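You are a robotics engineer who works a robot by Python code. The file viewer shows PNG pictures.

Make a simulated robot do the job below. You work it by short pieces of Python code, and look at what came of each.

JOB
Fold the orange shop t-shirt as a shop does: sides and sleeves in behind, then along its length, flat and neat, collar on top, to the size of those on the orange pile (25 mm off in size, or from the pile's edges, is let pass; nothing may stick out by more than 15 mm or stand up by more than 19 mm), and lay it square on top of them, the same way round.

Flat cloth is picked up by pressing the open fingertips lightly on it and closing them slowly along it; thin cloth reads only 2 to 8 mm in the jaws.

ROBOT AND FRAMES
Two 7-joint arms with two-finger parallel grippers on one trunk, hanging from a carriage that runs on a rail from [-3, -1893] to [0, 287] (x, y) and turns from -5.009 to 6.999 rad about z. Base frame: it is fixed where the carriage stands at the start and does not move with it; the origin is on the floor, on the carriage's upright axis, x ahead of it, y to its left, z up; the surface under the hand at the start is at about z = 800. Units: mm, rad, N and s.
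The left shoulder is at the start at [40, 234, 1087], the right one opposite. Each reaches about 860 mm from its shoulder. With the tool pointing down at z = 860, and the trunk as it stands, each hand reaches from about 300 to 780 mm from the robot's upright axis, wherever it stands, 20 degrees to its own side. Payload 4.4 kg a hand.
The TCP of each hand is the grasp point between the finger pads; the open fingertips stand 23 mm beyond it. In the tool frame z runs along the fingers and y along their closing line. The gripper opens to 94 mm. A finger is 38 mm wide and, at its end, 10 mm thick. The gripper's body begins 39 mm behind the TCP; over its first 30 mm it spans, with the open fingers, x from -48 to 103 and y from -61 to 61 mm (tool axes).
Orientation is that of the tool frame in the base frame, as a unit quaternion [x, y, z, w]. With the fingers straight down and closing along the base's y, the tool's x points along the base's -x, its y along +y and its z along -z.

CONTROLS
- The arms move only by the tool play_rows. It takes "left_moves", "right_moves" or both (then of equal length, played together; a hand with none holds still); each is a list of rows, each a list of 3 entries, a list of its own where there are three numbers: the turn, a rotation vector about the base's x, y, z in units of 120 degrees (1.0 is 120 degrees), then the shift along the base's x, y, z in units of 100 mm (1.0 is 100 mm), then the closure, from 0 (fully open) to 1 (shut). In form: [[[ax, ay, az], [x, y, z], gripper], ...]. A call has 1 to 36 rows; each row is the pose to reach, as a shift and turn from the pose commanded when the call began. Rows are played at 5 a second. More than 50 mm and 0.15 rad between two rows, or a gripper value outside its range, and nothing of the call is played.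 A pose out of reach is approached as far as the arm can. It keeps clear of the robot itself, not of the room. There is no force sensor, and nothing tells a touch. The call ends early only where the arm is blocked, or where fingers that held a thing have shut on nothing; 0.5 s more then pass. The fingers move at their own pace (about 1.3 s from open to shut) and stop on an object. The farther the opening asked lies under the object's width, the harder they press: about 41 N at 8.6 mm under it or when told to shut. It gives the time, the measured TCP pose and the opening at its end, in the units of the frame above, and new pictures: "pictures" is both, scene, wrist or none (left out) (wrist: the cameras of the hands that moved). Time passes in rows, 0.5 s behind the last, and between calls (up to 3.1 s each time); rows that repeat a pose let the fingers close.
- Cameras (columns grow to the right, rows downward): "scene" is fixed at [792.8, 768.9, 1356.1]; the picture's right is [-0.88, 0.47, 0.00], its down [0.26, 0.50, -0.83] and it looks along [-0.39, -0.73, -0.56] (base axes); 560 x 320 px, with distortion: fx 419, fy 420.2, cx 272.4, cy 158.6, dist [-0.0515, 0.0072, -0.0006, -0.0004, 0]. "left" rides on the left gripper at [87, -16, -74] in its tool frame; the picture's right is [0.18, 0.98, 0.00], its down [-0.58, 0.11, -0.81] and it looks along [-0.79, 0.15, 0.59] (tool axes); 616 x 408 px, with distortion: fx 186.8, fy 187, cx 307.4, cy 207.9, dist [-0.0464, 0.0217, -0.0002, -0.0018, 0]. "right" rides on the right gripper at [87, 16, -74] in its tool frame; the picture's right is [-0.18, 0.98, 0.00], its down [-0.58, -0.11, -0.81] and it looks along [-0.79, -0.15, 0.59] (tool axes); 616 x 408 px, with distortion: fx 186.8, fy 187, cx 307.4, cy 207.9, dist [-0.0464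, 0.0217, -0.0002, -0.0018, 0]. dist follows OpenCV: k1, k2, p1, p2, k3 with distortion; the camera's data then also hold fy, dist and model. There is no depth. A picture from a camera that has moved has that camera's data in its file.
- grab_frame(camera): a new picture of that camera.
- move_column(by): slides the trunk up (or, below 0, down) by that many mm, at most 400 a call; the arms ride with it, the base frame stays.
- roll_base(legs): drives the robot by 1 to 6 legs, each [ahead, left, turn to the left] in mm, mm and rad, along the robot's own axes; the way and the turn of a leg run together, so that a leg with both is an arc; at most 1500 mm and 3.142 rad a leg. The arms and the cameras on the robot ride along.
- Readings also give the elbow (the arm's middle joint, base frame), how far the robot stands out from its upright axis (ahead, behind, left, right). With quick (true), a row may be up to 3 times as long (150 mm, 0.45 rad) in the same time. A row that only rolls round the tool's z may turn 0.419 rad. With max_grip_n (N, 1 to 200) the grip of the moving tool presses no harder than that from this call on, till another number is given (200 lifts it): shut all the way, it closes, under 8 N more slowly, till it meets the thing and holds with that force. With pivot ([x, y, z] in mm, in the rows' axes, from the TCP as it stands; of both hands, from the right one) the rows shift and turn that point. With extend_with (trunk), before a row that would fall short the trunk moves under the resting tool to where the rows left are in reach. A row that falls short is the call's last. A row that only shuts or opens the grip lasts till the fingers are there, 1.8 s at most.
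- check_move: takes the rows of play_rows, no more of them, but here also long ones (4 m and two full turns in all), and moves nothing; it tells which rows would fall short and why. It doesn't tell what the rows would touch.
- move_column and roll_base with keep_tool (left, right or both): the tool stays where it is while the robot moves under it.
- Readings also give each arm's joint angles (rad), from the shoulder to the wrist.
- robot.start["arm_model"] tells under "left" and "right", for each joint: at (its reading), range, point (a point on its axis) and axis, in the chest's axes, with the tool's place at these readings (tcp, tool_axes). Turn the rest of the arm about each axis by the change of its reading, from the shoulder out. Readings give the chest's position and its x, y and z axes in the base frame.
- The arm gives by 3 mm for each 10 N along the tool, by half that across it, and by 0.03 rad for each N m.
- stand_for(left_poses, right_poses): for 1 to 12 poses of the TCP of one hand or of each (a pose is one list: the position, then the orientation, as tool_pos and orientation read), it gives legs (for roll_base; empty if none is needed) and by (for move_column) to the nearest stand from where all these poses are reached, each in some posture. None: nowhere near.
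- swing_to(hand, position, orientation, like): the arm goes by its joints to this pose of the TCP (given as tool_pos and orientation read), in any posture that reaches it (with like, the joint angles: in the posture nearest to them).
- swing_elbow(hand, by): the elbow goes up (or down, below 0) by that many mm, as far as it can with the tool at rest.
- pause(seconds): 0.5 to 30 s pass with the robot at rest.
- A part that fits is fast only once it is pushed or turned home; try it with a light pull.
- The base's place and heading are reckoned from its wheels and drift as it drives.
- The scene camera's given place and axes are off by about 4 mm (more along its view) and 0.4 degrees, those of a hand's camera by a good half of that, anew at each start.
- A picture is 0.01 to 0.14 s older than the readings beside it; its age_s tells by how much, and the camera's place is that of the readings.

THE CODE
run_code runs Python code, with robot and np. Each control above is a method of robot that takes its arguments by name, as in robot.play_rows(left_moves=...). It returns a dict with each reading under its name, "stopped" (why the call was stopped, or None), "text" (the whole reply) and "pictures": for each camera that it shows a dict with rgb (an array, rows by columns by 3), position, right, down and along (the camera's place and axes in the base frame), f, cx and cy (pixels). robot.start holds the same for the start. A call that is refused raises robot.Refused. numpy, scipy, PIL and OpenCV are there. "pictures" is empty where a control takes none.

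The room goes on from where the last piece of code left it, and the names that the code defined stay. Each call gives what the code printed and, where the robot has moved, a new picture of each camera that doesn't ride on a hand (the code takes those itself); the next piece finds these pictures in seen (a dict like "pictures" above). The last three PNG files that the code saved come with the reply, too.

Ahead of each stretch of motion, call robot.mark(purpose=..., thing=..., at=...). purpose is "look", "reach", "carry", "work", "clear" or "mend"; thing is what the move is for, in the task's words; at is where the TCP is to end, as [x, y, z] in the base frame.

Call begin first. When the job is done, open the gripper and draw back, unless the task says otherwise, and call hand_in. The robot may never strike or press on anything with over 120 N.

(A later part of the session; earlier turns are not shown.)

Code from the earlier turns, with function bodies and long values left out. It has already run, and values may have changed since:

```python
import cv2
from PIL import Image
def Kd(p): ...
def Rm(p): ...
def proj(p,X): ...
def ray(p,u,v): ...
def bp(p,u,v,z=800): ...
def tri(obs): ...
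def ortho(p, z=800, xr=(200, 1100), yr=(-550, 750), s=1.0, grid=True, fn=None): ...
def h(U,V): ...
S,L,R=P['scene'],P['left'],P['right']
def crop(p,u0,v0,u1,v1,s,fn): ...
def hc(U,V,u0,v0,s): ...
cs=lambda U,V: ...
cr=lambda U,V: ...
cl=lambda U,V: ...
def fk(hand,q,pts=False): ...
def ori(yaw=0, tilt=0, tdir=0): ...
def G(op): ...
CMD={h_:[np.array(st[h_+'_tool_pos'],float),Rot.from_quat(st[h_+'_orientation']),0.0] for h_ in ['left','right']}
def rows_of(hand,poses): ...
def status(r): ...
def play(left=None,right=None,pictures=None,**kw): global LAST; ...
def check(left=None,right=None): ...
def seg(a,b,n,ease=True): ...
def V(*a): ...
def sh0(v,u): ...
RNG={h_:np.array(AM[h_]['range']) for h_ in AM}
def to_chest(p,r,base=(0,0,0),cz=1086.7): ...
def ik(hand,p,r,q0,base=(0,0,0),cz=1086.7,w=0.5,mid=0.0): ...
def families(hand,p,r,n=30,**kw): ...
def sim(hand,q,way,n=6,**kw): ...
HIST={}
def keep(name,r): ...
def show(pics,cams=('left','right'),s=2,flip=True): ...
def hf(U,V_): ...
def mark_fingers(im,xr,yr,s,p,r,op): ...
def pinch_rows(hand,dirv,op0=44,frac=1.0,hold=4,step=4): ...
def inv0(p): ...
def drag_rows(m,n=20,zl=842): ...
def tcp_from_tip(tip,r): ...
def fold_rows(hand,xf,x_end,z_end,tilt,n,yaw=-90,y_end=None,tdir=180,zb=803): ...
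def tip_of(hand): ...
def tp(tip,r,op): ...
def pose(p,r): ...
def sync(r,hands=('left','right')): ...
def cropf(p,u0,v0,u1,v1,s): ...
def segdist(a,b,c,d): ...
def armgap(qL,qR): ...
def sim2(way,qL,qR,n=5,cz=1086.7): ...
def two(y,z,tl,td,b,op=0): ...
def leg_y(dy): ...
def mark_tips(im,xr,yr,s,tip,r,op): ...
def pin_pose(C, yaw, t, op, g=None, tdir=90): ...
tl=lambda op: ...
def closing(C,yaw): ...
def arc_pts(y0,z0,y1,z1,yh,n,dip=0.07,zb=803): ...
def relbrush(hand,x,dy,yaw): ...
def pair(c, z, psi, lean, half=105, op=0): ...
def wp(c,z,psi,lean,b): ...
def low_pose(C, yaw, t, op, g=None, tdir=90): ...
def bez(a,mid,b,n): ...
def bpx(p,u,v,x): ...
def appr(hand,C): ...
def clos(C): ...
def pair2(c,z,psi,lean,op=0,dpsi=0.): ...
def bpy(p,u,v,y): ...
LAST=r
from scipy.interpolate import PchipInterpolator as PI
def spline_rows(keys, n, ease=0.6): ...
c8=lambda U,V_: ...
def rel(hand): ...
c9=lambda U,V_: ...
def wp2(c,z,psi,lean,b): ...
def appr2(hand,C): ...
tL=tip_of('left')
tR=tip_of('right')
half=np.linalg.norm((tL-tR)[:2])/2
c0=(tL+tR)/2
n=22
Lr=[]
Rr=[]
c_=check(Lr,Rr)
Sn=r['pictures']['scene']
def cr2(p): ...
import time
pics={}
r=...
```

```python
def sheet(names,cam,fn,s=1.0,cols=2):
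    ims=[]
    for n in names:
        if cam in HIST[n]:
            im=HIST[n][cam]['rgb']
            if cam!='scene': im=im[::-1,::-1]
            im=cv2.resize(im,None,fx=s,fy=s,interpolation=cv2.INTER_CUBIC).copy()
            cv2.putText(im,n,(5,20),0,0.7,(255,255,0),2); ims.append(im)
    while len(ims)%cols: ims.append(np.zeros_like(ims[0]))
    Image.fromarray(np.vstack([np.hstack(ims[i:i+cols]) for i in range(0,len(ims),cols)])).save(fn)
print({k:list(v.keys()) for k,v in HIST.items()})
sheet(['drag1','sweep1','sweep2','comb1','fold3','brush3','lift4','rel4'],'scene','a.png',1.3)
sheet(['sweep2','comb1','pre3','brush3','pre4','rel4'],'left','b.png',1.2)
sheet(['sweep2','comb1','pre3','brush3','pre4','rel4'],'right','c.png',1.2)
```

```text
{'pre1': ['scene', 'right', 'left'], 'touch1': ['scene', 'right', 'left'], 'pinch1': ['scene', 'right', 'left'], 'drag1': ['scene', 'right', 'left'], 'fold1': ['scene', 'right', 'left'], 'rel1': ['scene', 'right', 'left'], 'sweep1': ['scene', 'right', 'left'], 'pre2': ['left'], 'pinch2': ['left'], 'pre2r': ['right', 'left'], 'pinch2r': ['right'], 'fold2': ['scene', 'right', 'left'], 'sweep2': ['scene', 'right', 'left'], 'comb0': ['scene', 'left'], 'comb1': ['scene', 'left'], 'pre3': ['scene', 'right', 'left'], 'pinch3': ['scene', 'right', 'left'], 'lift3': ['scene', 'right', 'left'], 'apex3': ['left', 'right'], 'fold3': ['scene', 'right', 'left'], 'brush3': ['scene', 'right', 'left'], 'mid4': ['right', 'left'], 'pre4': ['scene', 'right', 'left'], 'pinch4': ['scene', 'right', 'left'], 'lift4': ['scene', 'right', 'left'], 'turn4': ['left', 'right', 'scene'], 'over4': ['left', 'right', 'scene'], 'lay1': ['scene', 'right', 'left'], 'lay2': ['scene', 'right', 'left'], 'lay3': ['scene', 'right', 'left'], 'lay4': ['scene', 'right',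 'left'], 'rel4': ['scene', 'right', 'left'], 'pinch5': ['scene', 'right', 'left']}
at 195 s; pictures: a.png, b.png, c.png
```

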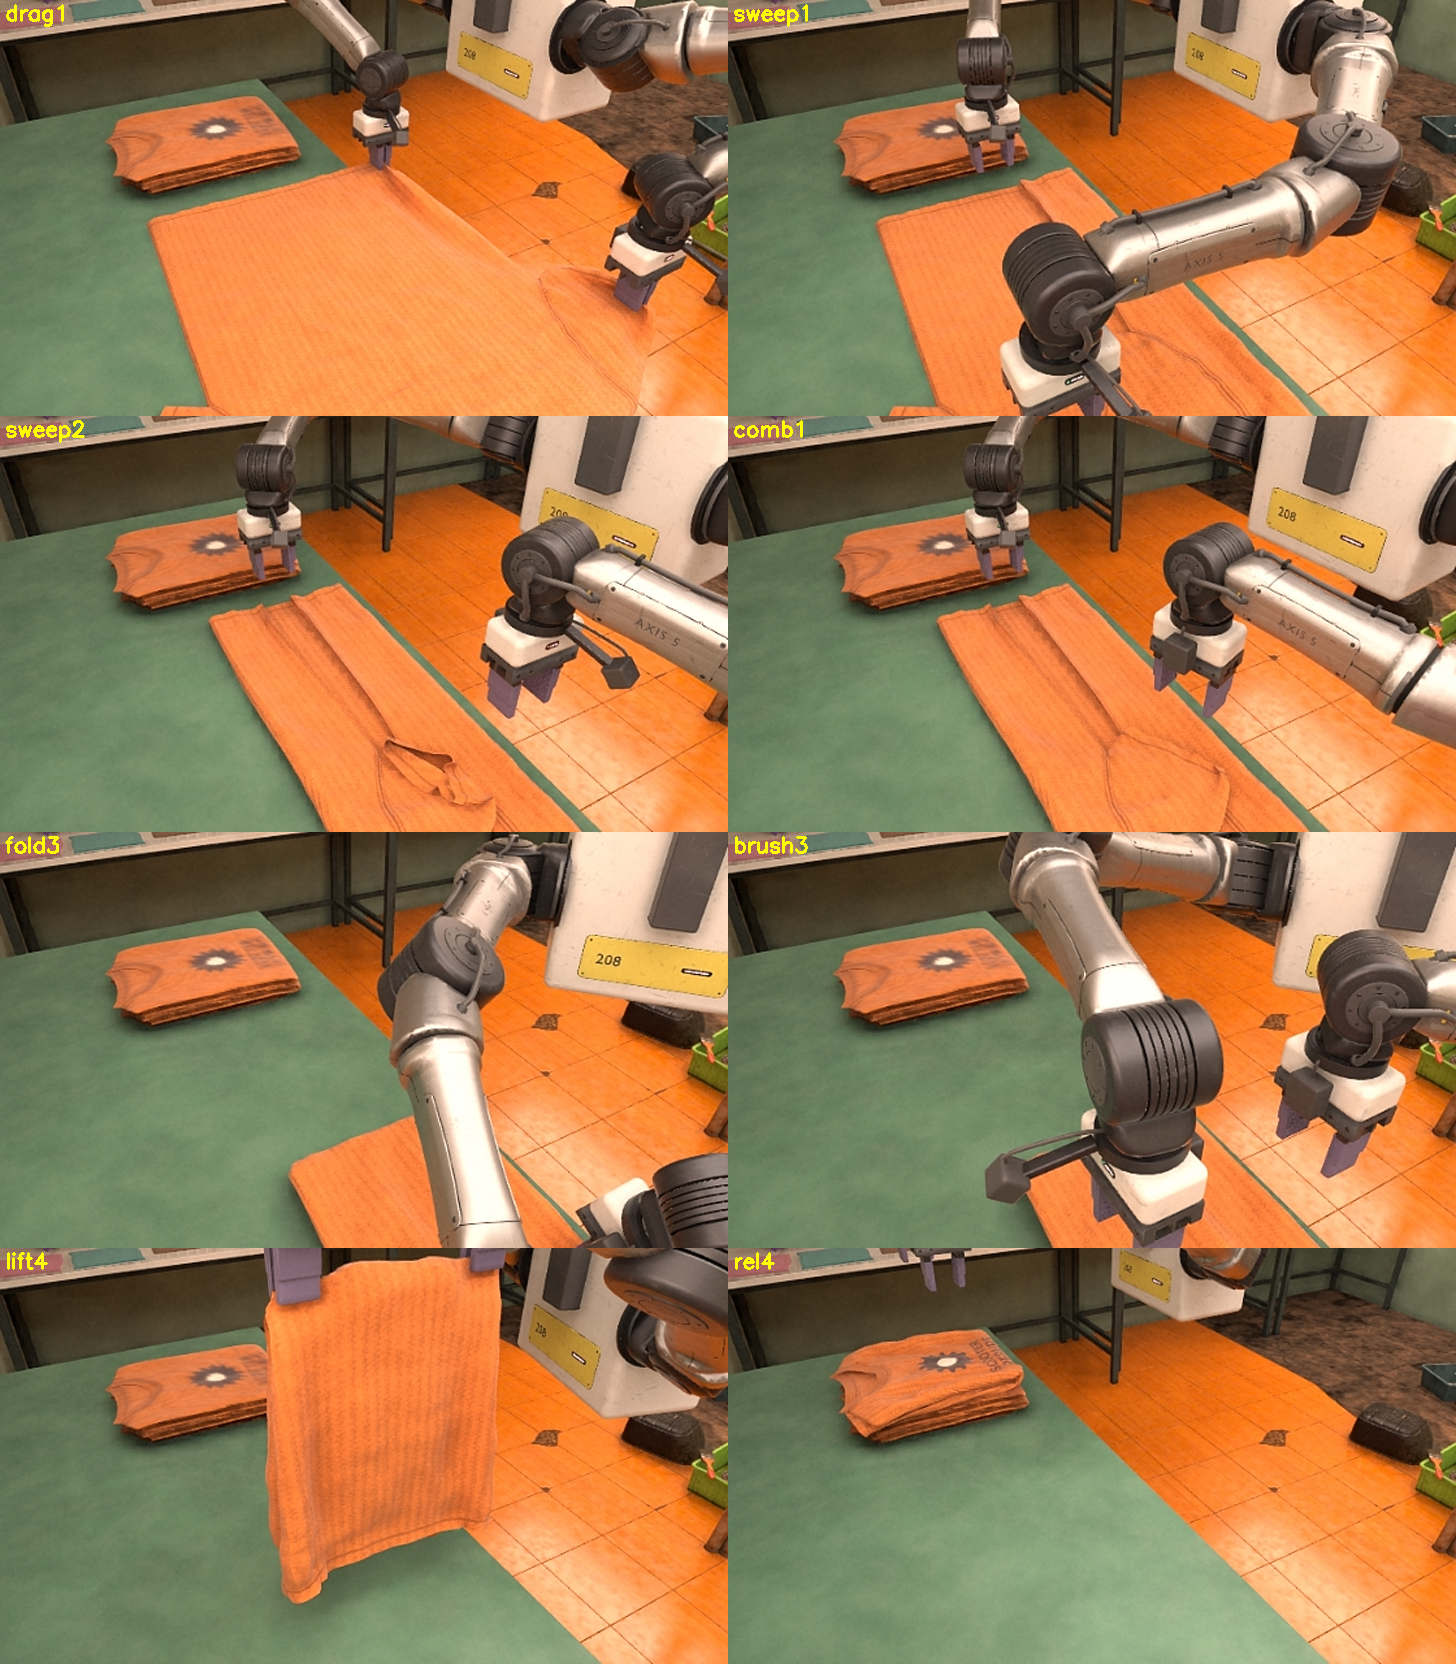

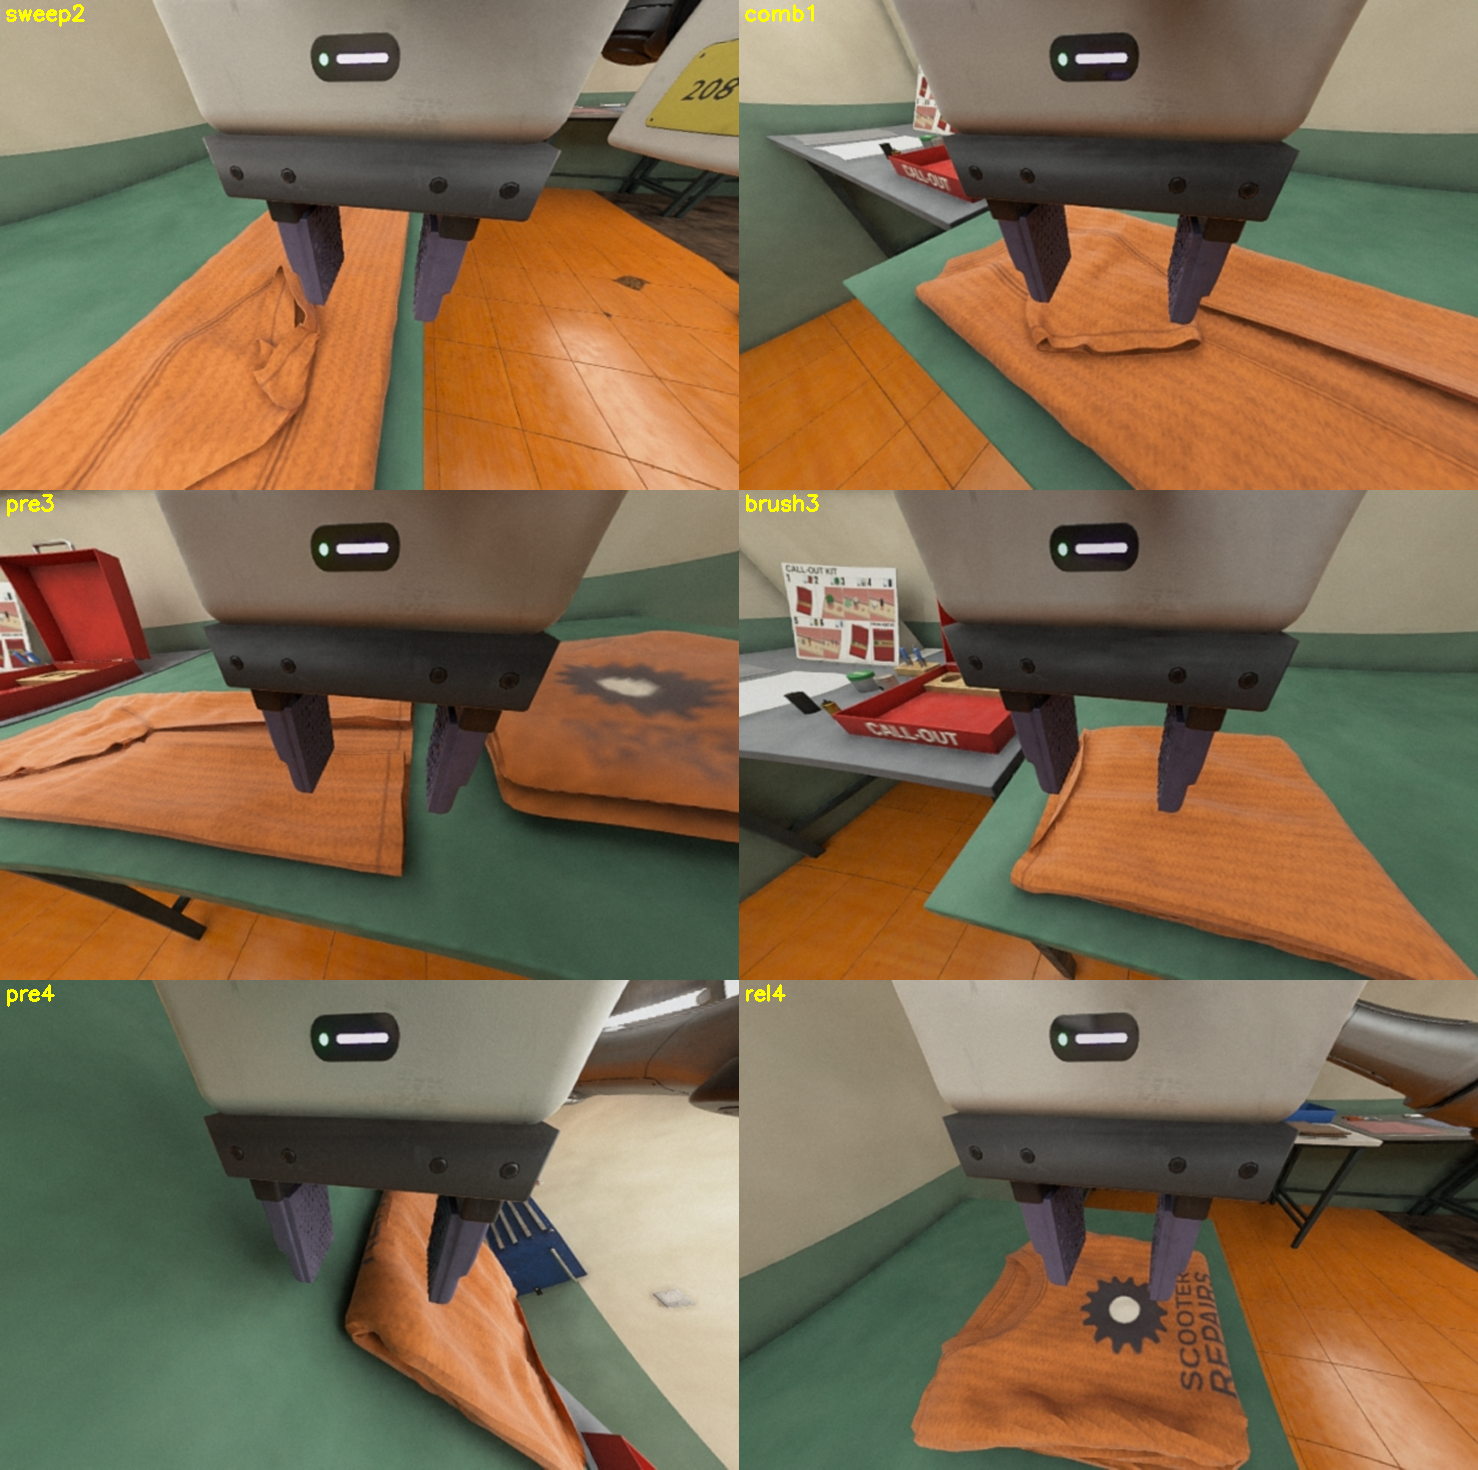

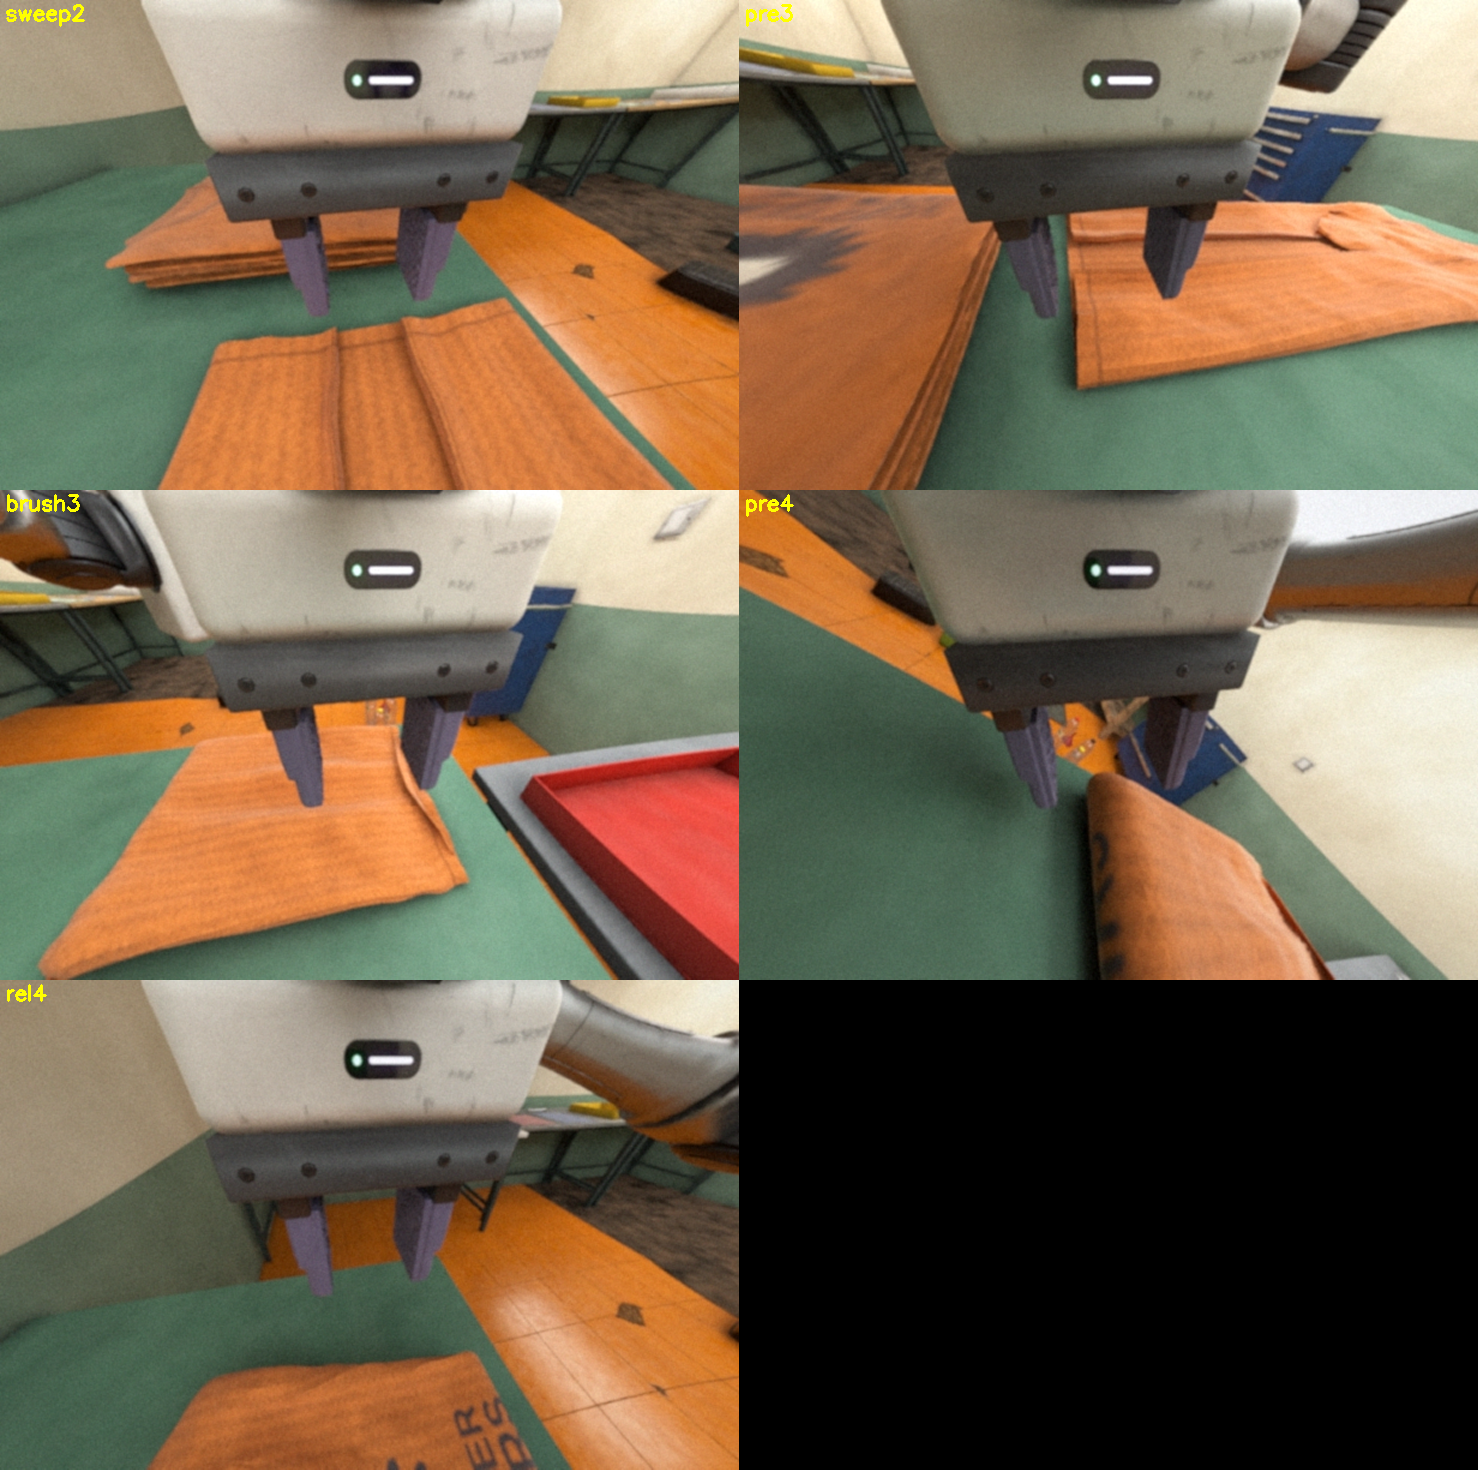

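```python
qL=np.array(LAST['left_joint angles']);qR=np.array(LAST['right_joint angles'])
rd=np.radians
way=[wp2((560,21),1235,89,-5,(0,30,0)),wp2((535,-40),1205,125,3,(0,30,0)),wp2((535,-40),1205,125,3,(0,30,rd(20))),wp2((520,-50),1180,160,10,(0,30,rd(20))),wp2((515,-50),1165,180,15,(0,30,rd(20))),wp2((515,-20),1090,180,18,(0,30,rd(20))),wp2((515,120),960,180,15,(0,30,rd(20))),wp2((515,250),850,180,5,(0,30,rd(20)))]
sim2(way,qL,qR)
print()
way=[wp2((560,21),1235,89,-5,(0,30,0)),wp2((560,21),1235,89,-5,(0,30,rd(20))),wp2((535,-20),1205,135,5,(0,30,rd(20))),wp2((515,-50),1165,180,15,(0,30,rd(20))),wp2((515,-20),1090,180,18,(0,30,rd(20))),wp2((515,120),960,180,15,(0,30,rd(20))),wp2((515,250),850,180,5,(0,30,rd(20)))]
sim2(way,qL,qR)
print()
way=[wp2((560,21),1235,89,-5,(0,30,0)),wp2((535,-20),1205,135,5,(0,30,0)),wp2((515,-50),1165,180,15,(0,30,0)),wp2((515,-20),1090,180,18,(0,30,0)),wp2((515,120),960,180,15,(0,30,0)),wp2((515,250),850,180,5,(0,30,0))]
sim2(way,qL,qR)
print(RNG)
```

```text
L [ 2.3   0.24 -1.77  1.38  2.32 -1.69  0.16] R [ 2.17  0.32 -1.81  1.01 -1.06  1.89 -1.49] gap 193 err 0.0
L [ 2.21 -0.17 -1.61  1.    2.25 -1.79 -0.07] R [ 2.39  0.81 -1.98  1.41 -1.05  1.91 -1.26] gap 203 err 0.0
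L [ 2.2  -0.14 -1.55  1.25  2.32 -1.58  0.75] R [ 2.3   0.67 -2.    1.32 -1.1   1.93 -1.88] gap 187 err 0.0
L [ 2.16 -0.15 -1.49  1.35  2.24 -1.44  1.2 ] R [ 2.29  0.58 -2.04  1.34 -1.14  1.9  -2.17] gap 156 err 0.0
L [ 1.98 -0.03 -1.51  1.57  2.08 -1.32  1.27] R [ 2.19  0.54 -2.08  1.42 -1.18  1.79 -2.07] gap 159 err 0.0
L [ 1.77  0.29 -1.65  1.86  1.85 -1.25  1.19] R [ 1.9   0.26 -2.02  1.23 -1.24  1.6  -1.94] gap 173 err 0.0
L [ 1.64  0.5  -1.81  1.9   1.61 -1.28  1.04] R [ 1.61 -0.02 -1.9   0.8  -1.34  1.45 -2.  ] gap 177 err 0.0

L [ 2.19 -0.25 -1.68  0.56  2.08 -1.85 -1.08] R [ 2.42  0.79 -1.87  1.54 -1.07  1.87 -0.47] gap 203 err 0.0
L [ 2.23 -0.11 -1.63  1.09  2.31 -1.74  0.13] R [ 2.31  0.72 -1.91  1.32 -1.07  1.95 -1.43] gap 188 err 0.0
L [ 2.21 -0.14 -1.55  1.35  2.31 -1.39  1.16] R [ 2.27  0.59 -2.    1.34 -1.17  1.92 -2.16] gap 157 err 0.0
L [ 2.01 -0.03 -1.54  1.57  2.11 -1.29  1.26] R [ 2.18  0.54 -2.06  1.42 -1.19  1.8  -2.07] gap 160 err 0.0
L [ 1.79  0.29 -1.67  1.86  1.86 -1.23  1.18] R [ 1.9   0.26 -2.01  1.23 -1.24  1.61 -1.93] gap 174 err 0.0
L [ 1.65  0.5  -1.82  1.9   1.61 -1.27  1.03] R [ 1.61 -0.02 -1.9   0.8  -1.35  1.45 -2.  ] gap 177 err 0.0

L [ 2.32  0.29 -1.78  1.45  2.36 -1.66  0.35] R [ 2.15  0.19 -1.82  0.85 -1.07  1.94 -1.71] gap 188 err 0.0
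L [ 2.27  0.21 -1.69  1.63  2.3  -1.32  1.38] R [ 2.13  0.07 -1.91  0.86 -1.17  1.9  -2.45] gap 115 err 0.0
L [ 2.07  0.34 -1.63  1.85  2.08 -1.24  1.49] R [ 2.05  0.03 -1.96  0.96 -1.19  1.8  -2.33] gap 119 err 0.0
L [ 1.85  0.71 -1.74  2.15  1.8  -1.21  1.41] R [ 1.77 -0.32 -1.92  0.59 -1.29  1.71 -2.29] gap 139 err 0.0
L [ 1.66  0.97 -1.85  2.2   1.52 -1.29  1.22] R [ 1.48 -0.38 -1.57  0.61 -1.71  1.45 -2.15] gap 135 err 47.2
{'left': array([[-1.15192,  2.96706],
       [-0.40143,  2.56563],
       [-2.56563,  2.56563],
       [ 0.03491,  2.51327],
       [-2.86234,  2.86234],
       [-2.00713,  2.00713],
       [-3.00197,  3.00197]]), 'right': array([[-1.15192,  2.96706],
       [-0.40143,  2.56563],
       [-2.56563,  2.56563],
       [ 0.03491,  2.51327],
       [-2.86234,  2.86234],
       [-2.00713,  2.00713],
       [-3.00197,  3.00197]])}
at 195 s; pictures: none, as the robot has not moved
```

```python
robot.mark(purpose='mend',thing='orange t-shirt, back onto the table to tighten its side folds',at=[515,250,873])
r=robot.roll_base(legs=[leg_y(297)]); LAST=r; sync(r); status(r)
r=robot.roll_base(legs=[[0,0,float(np.radians(20)-r['robot x, y, heading'][2])]],keep_tool='both'); LAST=r; sync(r); status(r)
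print(r['text'][:400])
print(tip_of('left'),tip_of('right'),np.linalg.norm(tip_of('left')-tip_of('right')))
```

```text
t 196.9 stopped None base [1.5, 25.1, -0.0] chest [-0.1, 29.2, 1086.8]
  left [ 559.9  119.6 1258.2] err [0. 0. 0.] [0. 0. 0.] open 6.2 q [2.283, 0.283, -1.824, 1.148, 2.143, -1.759, -0.745] elb [324.0, 338.0, 1321.0]
  right [ 555.8  -83.2 1258.3] err [0. 0. 0.] [0. 0. 0.] open 7.0 q [2.227, 0.349, -1.703, 1.196, -1.094, 1.826, -0.679] elb [330.0, -305.0, 1305.0]
t 200.9 stopped None base [3.1, 28.0, 0.347] chest [-0.1, 28.0, 1086.7]
  left [ 560.4  115.9 1257.7] err [0. 0. 0.] [0. 0. 0.] open 6.2 q [2.204, -0.257, -1.742, 0.55, 2.142, -1.838, -1.091] elb [272.0, 242.0, 1292.0]
  right [ 555.   -86.1 1258.8] err [0. 0. 0.] [0. 0. 0.] open 7.0 q [2.353, 0.801, -1.758, 1.539, -1.115, 1.927, -0.44] elb [394.0, -343.0, 1282.0]
time: 200.9
left_tool_pos: [560.4, 115.9, 1257.7]
left_orientation: [0.714, 0.698, 0.032, 0.031]
left_opening: 6.2
left_joint angles: [2.204, -0.257, -1.742, 0.55, 2.142, -1.838, -1.091]
left_elbow: [272.0, 242.0, 1292.0]
right_tool_pos: [555.0, -86.1, 1258.8]
right_orientation: [0.714, 0.699, 0.03, 0.033]
right_opening: 7.0
right_joint angles: [2.353, 0.801, -1.758, 1.539, -1.115, 1.927, -0.44]
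r
[ 562.44843516  115.90930144 1234.79140277] [ 557.04561239  -86.21918599 1235.8914587 ] 202.20367466919686
at 201 s; pictures: scene
```

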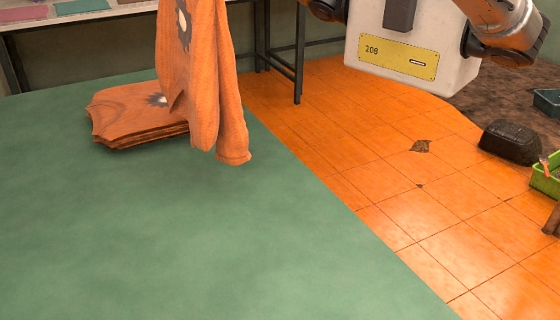

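```python
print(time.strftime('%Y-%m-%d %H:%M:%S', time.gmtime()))
pics={}
for c in ['scene','left','right']:
    r=robot.grab_frame(camera=c); pics[c]=r['pictures'][c]
HIST['ride6']=pics
crop(pics['scene'],60,0,320,200,4,'a.png')
status(r); print(CMD)
```

```text
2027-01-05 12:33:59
Traceback (most recent call last):
  File "code76", line 7, in <module>
    status(r); print(CMD)
    ~~~~~~^^^
  File "code6", line 16, in status
    print('t',r['time'],'stopped',r['stopped'],'base',r.get('robot x, y, heading'),'chest',r.get('chest position'))
              ~^^^^^^^^
KeyError: 'time'
at 201 s; pictures: a.png
```

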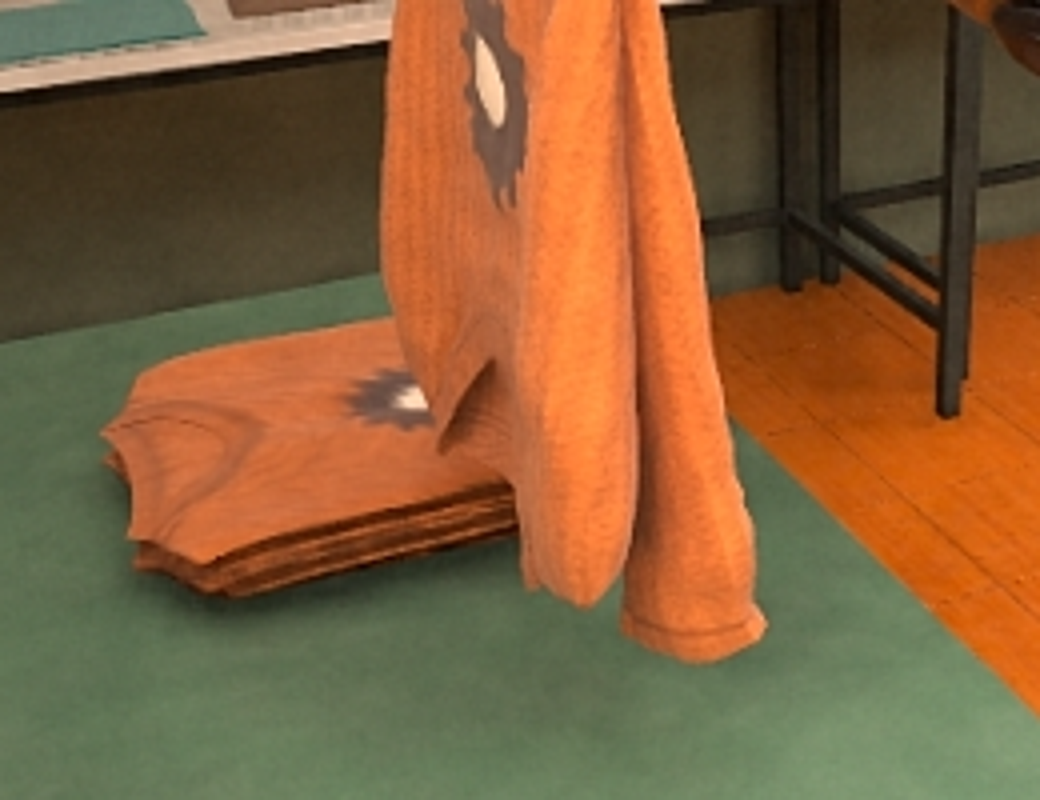

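```python
p=HIST['ride6']['scene']
for nm,(U,V_),ys in [('peakL',(440,452),(60,85,100)),('neck',(493,360),(15,)),('shoulder',(585,605),(140,160,180)),('sh2',(528,588),(120,140)),('hem',(700,660),(140,160,180)),('hemR',(765,622),(80,100,130)),('hemL',(622,628),(120,150)),('bulge',(382,220),(-100,-50))]:
    u,v=hc(U,V_,60,0,4)
    print(nm,[bpy(p,u,v,y).round(0).tolist() for y in ys])
show(HIST['ride6'])
```

```text
peakL [[638.0, 60.0, 987.0], [644.0, 85.0, 1000.0], [647.0, 100.0, 1008.0]]
neck [[596.0, 15.0, 1006.0]]
shoulder [[600.0, 140.0, 936.0], [606.0, 160.0, 949.0], [613.0, 180.0, 962.0]]
sh2 [[621.0, 120.0, 940.0], [626.0, 140.0, 952.0]]
hem [[545.0, 140.0, 887.0], [553.0, 160.0, 902.0], [561.0, 180.0, 917.0]]
hemR [[483.0, 80.0, 854.0], [492.0, 100.0, 869.0], [505.0, 130.0, 891.0]]
hemL [[577.0, 120.0, 904.0], [587.0, 150.0, 925.0]]
bulge [[616.0, -100.0, 1044.0], [626.0, -50.0, 1062.0]]
at 201 s; pictures: v_left.png, v_right.png
```

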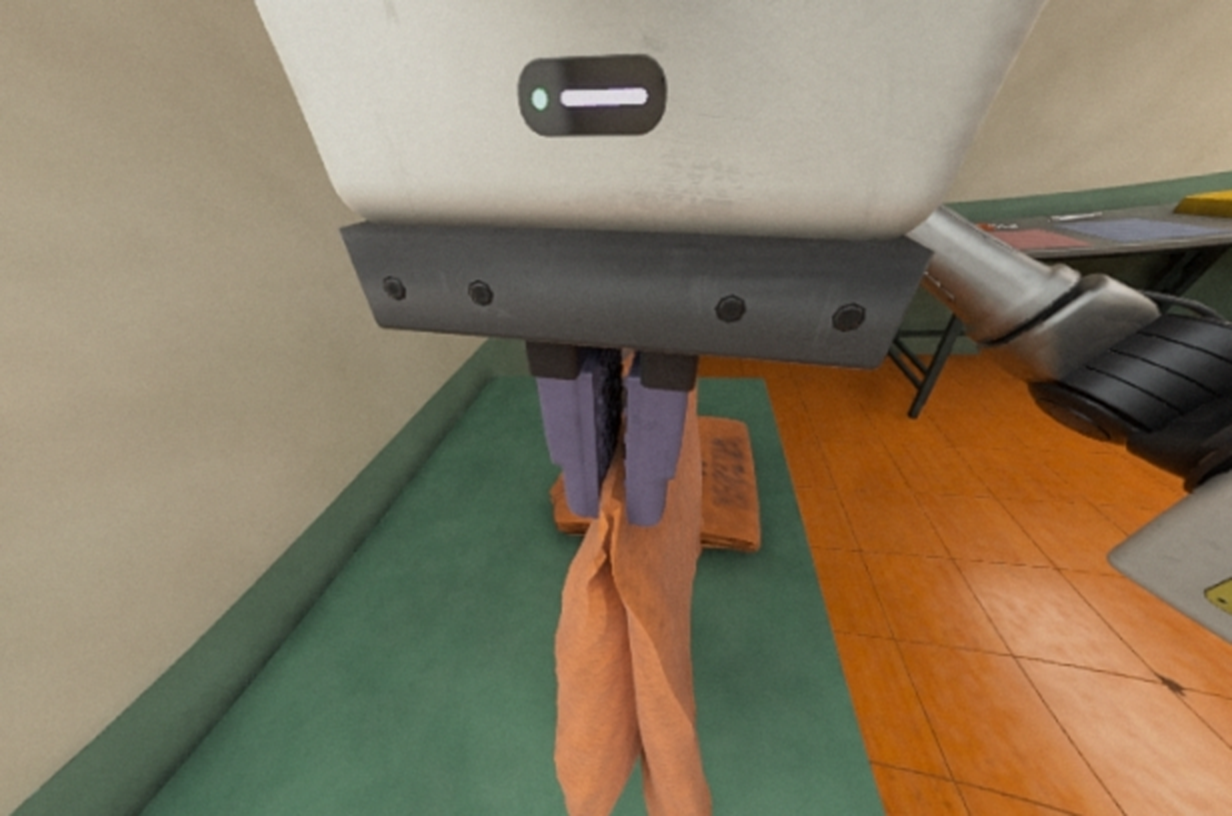

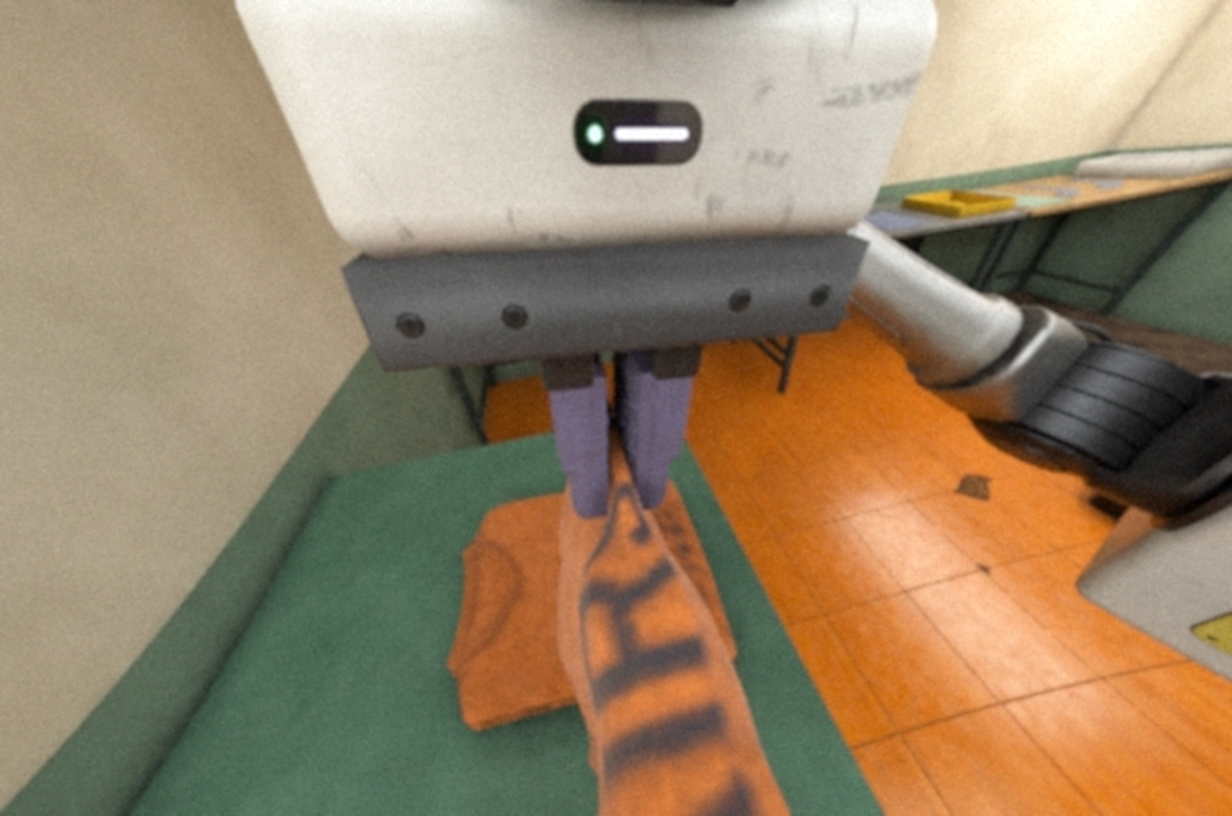

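```python
def path5(keys,n,ease=0.6,w=2.2):
    # keys: x,y,z,psi,lean
    K=np.array(keys,float); dd=np.diff(K,axis=0); dl=np.sqrt((dd[:,:3]**2).sum(1)+(w*dd[:,3])**2)
    d=np.concatenate([[0],np.cumsum(dl)]); f=PI(d/d[-1],K); Lr=[];Rr=[]
    for i in range(1,n+1):
        s=i/n; s=(1-ease)*s+ease*(3*s*s-2*s**3); x,y,z,ps,l=f(s)
        a,b=pair2((x,y),z,ps,l); Lr.append(a);Rr.append(b)
    return Lr,Rr
def steps(rows,hand):
    a=[CMD[hand]]+list(rows)
    return round(max(np.linalg.norm(np.array(b[0])-np.array(c[0])) for b,c in zip(a[:-1],a[1:])),1), round(max((b[1]*c[1].inv()).magnitude() for b,c in zip(a[:-1],a[1:])),3)
half=101.2
c0=(tip_of('left')+tip_of('right'))/2
L1,R1=path5([(c0[0],c0[1],c0[2],88.5,-5),(540,-25,1232,130,2),(520,-68,1222,168,8),(515,-80,1185,180,12),(515,-74,1140,180,14)],24)
print(steps(L1,'left'),steps(R1,'right'))
check(L1,R1)
L2,R2=path5([(515,-74,1140,180,14),(515,-35,1095,180,16),(515,40,1030,180,16),(515,130,950,180,15),(515,215,880,180,13),(515,283,830,180,10)],20)
r=check(L1[1::2]+L2,R1[1::2]+R2)
```

```text
(np.float64(19.8), 0.117) (np.float64(13.4), 0.117)
every row is in reach
right hand would fall short: row 32 (row 32: the arm is stretched; short by 5.0 mm and 0.0 rad; the last pose is in reach with the trunk moved by -50.0 mm; with extend_with the robot looks for a place from which the rows are in reach)
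at 201 s; pictures: scene
```

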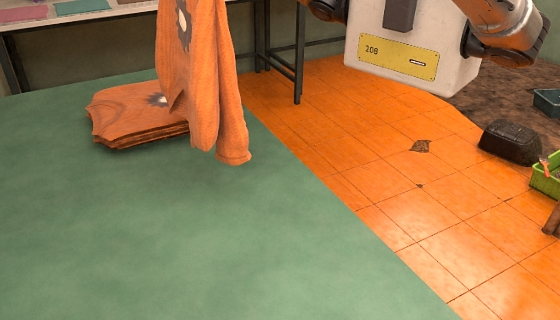

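```python
robot.mark(purpose='mend',thing='orange t-shirt, laid on the table hem half up',at=[517,280,853])
L1,R1=path5([(c0[0],c0[1],c0[2],88.5,-5),(540,-25,1232,130,2),(521,-68,1222,168,8),(517,-80,1185,180,12),(517,-72,1138,180,14),(517,-35,1095,180,16)],28)
print(steps(L1,'left'),steps(R1,'right'))
r=play(L1,R1,pictures='both'); show(keep('lay6a',r),('scene','left','right'))
```

```text
(np.float64(20.0), 0.119) (np.float64(15.5), 0.119)
wall 275.3
t 207.4 stopped None base [3.1, 28.0, 0.347] chest [-0.1, 27.7, 1087.6]
  left [ 415.7  -28.9 1117.5] err [-0.1 -0.2  0.4] [ 0.3 -0.3 -0.1] open 5.8 q [2.203, -0.089, -1.726, 1.52, 2.332, -1.171, 1.131] elb [264.0, 304.0, 1303.0]
  right [ 618.1  -29.2 1117.5] err [-0.1 -0.5  0.4] [ 0.3  0.1 -0.2] open 6.7 q [2.208, 0.574, -2.079, 1.436, -1.169, 1.77, -2.091] elb [436.0, -256.0, 1271.0]
at 208 s; pictures: scene, v_scene.png, v_left.png, v_right.png
```

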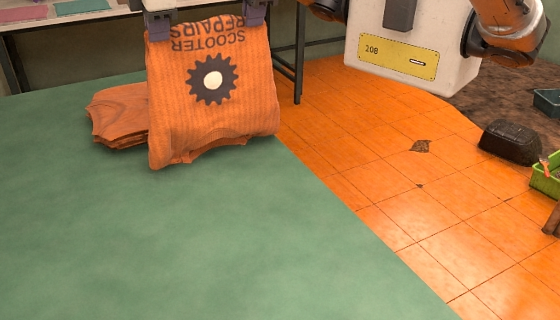

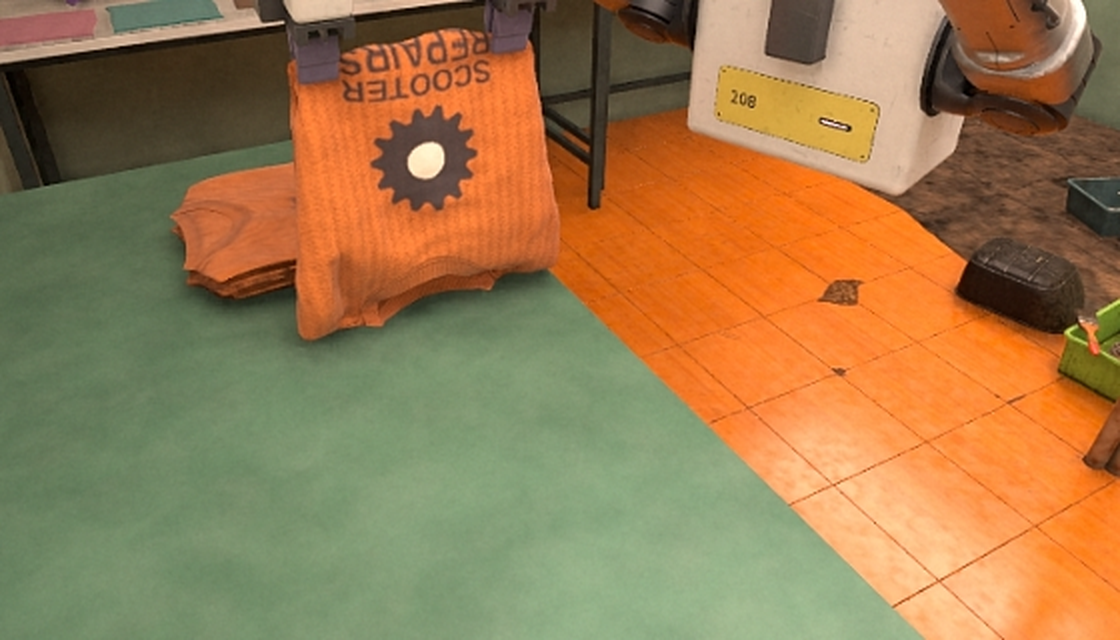

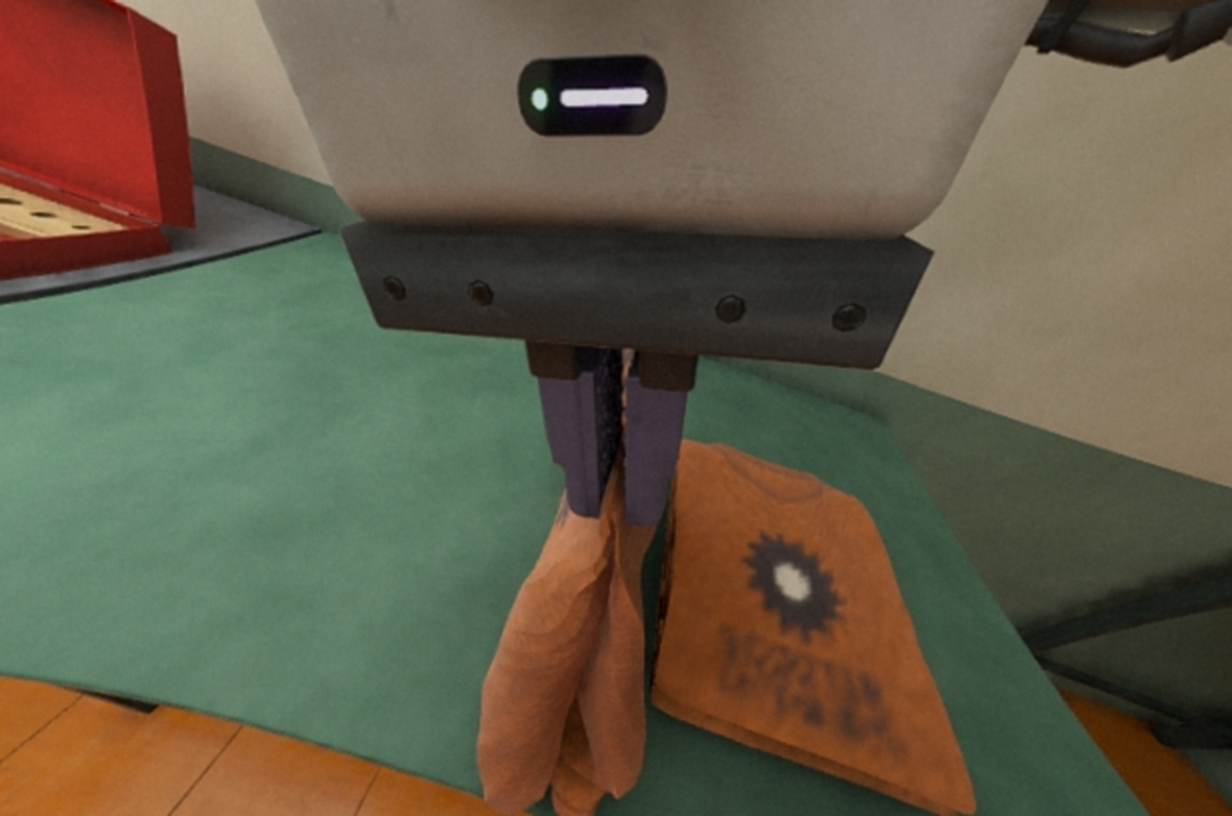

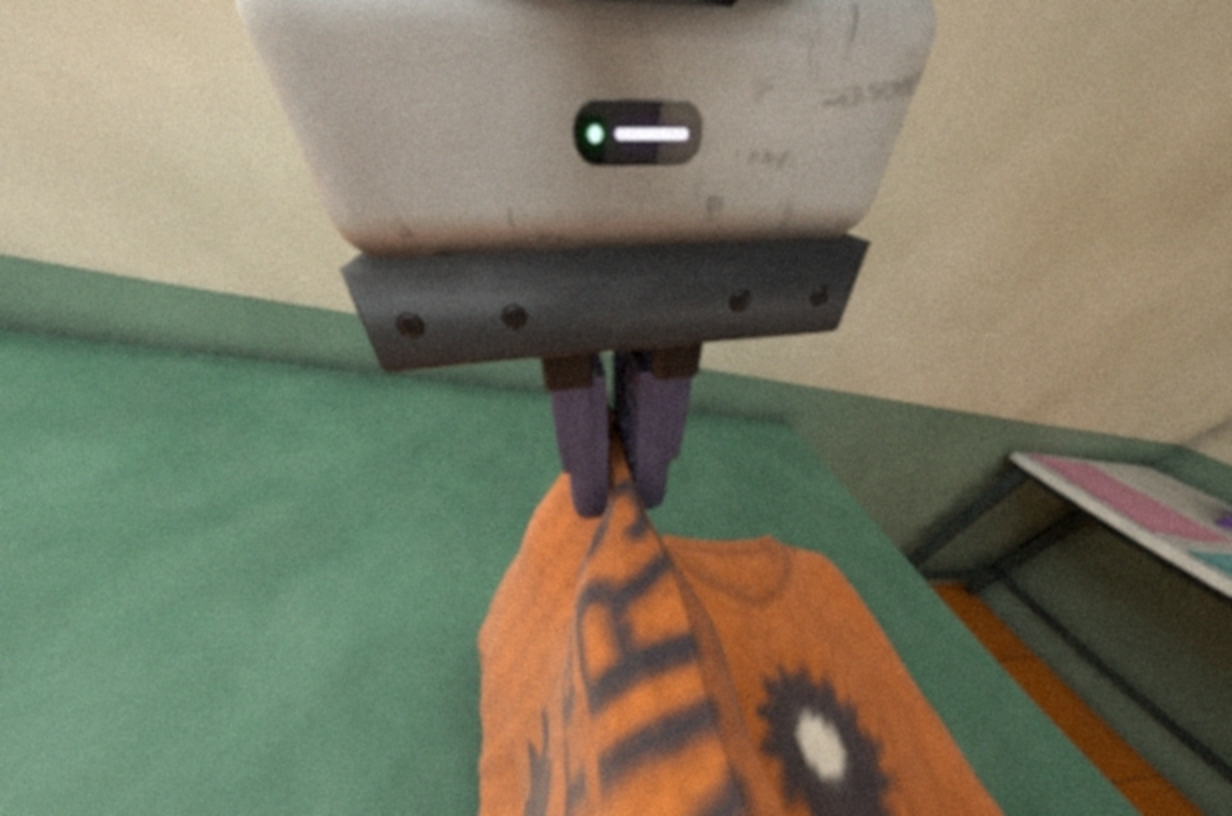

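```python
p=HIST['lay6a']['scene']
crop(p,135,90,295,185,7,'a.png')
for U,V_ in [(310,338),(380,326),(490,290),(555,262)]:
    print(bp(p,*h(U,V_),803).round(0))
```

```text
[669. -42. 803.]
[590. -28. 803.]
[445. -40. 803.]
[341. -62. 803.]
at 208 s; pictures: a.png
```

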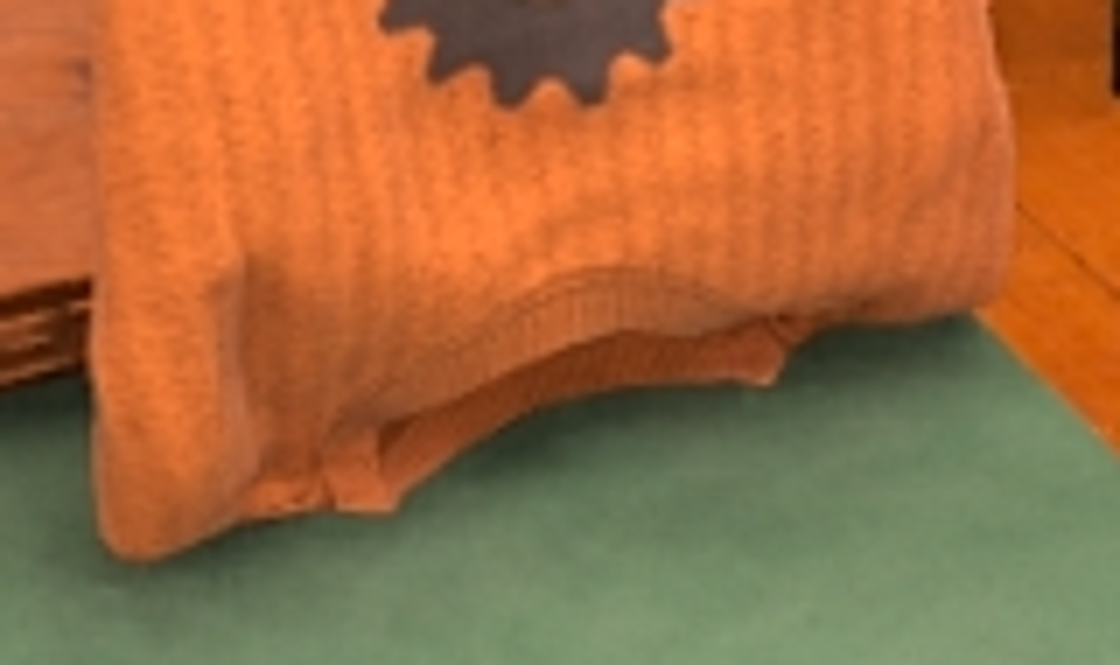

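```python
L2,R2=path5([(517,-35,1095,180,16),(517,0,1112,180,16),(517,40,1112,180,16),(517,75,1085,180,16),(517,105,1045,180,16)],11)
print(steps(L2,'left'),steps(R2,'right'))
r=play(L2,R2,pictures='both'); P_=keep('lay6b',r); show(P_,('left',))
crop(P_['scene'],120,40,340,220,5,'a.png')
```

```text
(np.float64(21.8), 0.0) (np.float64(21.8), 0.0)
wall 100.9
t 211.0 stopped None base [3.1, 28.0, 0.347] chest [-0.1, 27.8, 1086.4]
  left [ 415.9  110.4 1067. ] err [ 0.1 -0.9 -0.1] [ 0.3 -0.3 -0.2] open 5.8 q [2.133, 0.236, -1.838, 1.787, 2.229, -1.115, 1.026] elb [238.0, 424.0, 1277.0]
  right [ 618.4  111.2 1067.4] err [ 0.2 -0.1  0.3] [ 0.3  0.1 -0.2] open 6.7 q [2.04, 0.251, -2.037, 1.171, -1.134, 1.714, -2.014] elb [455.0, -127.0, 1241.0]
at 212 s; pictures: scene, v_left.png, a.png
```

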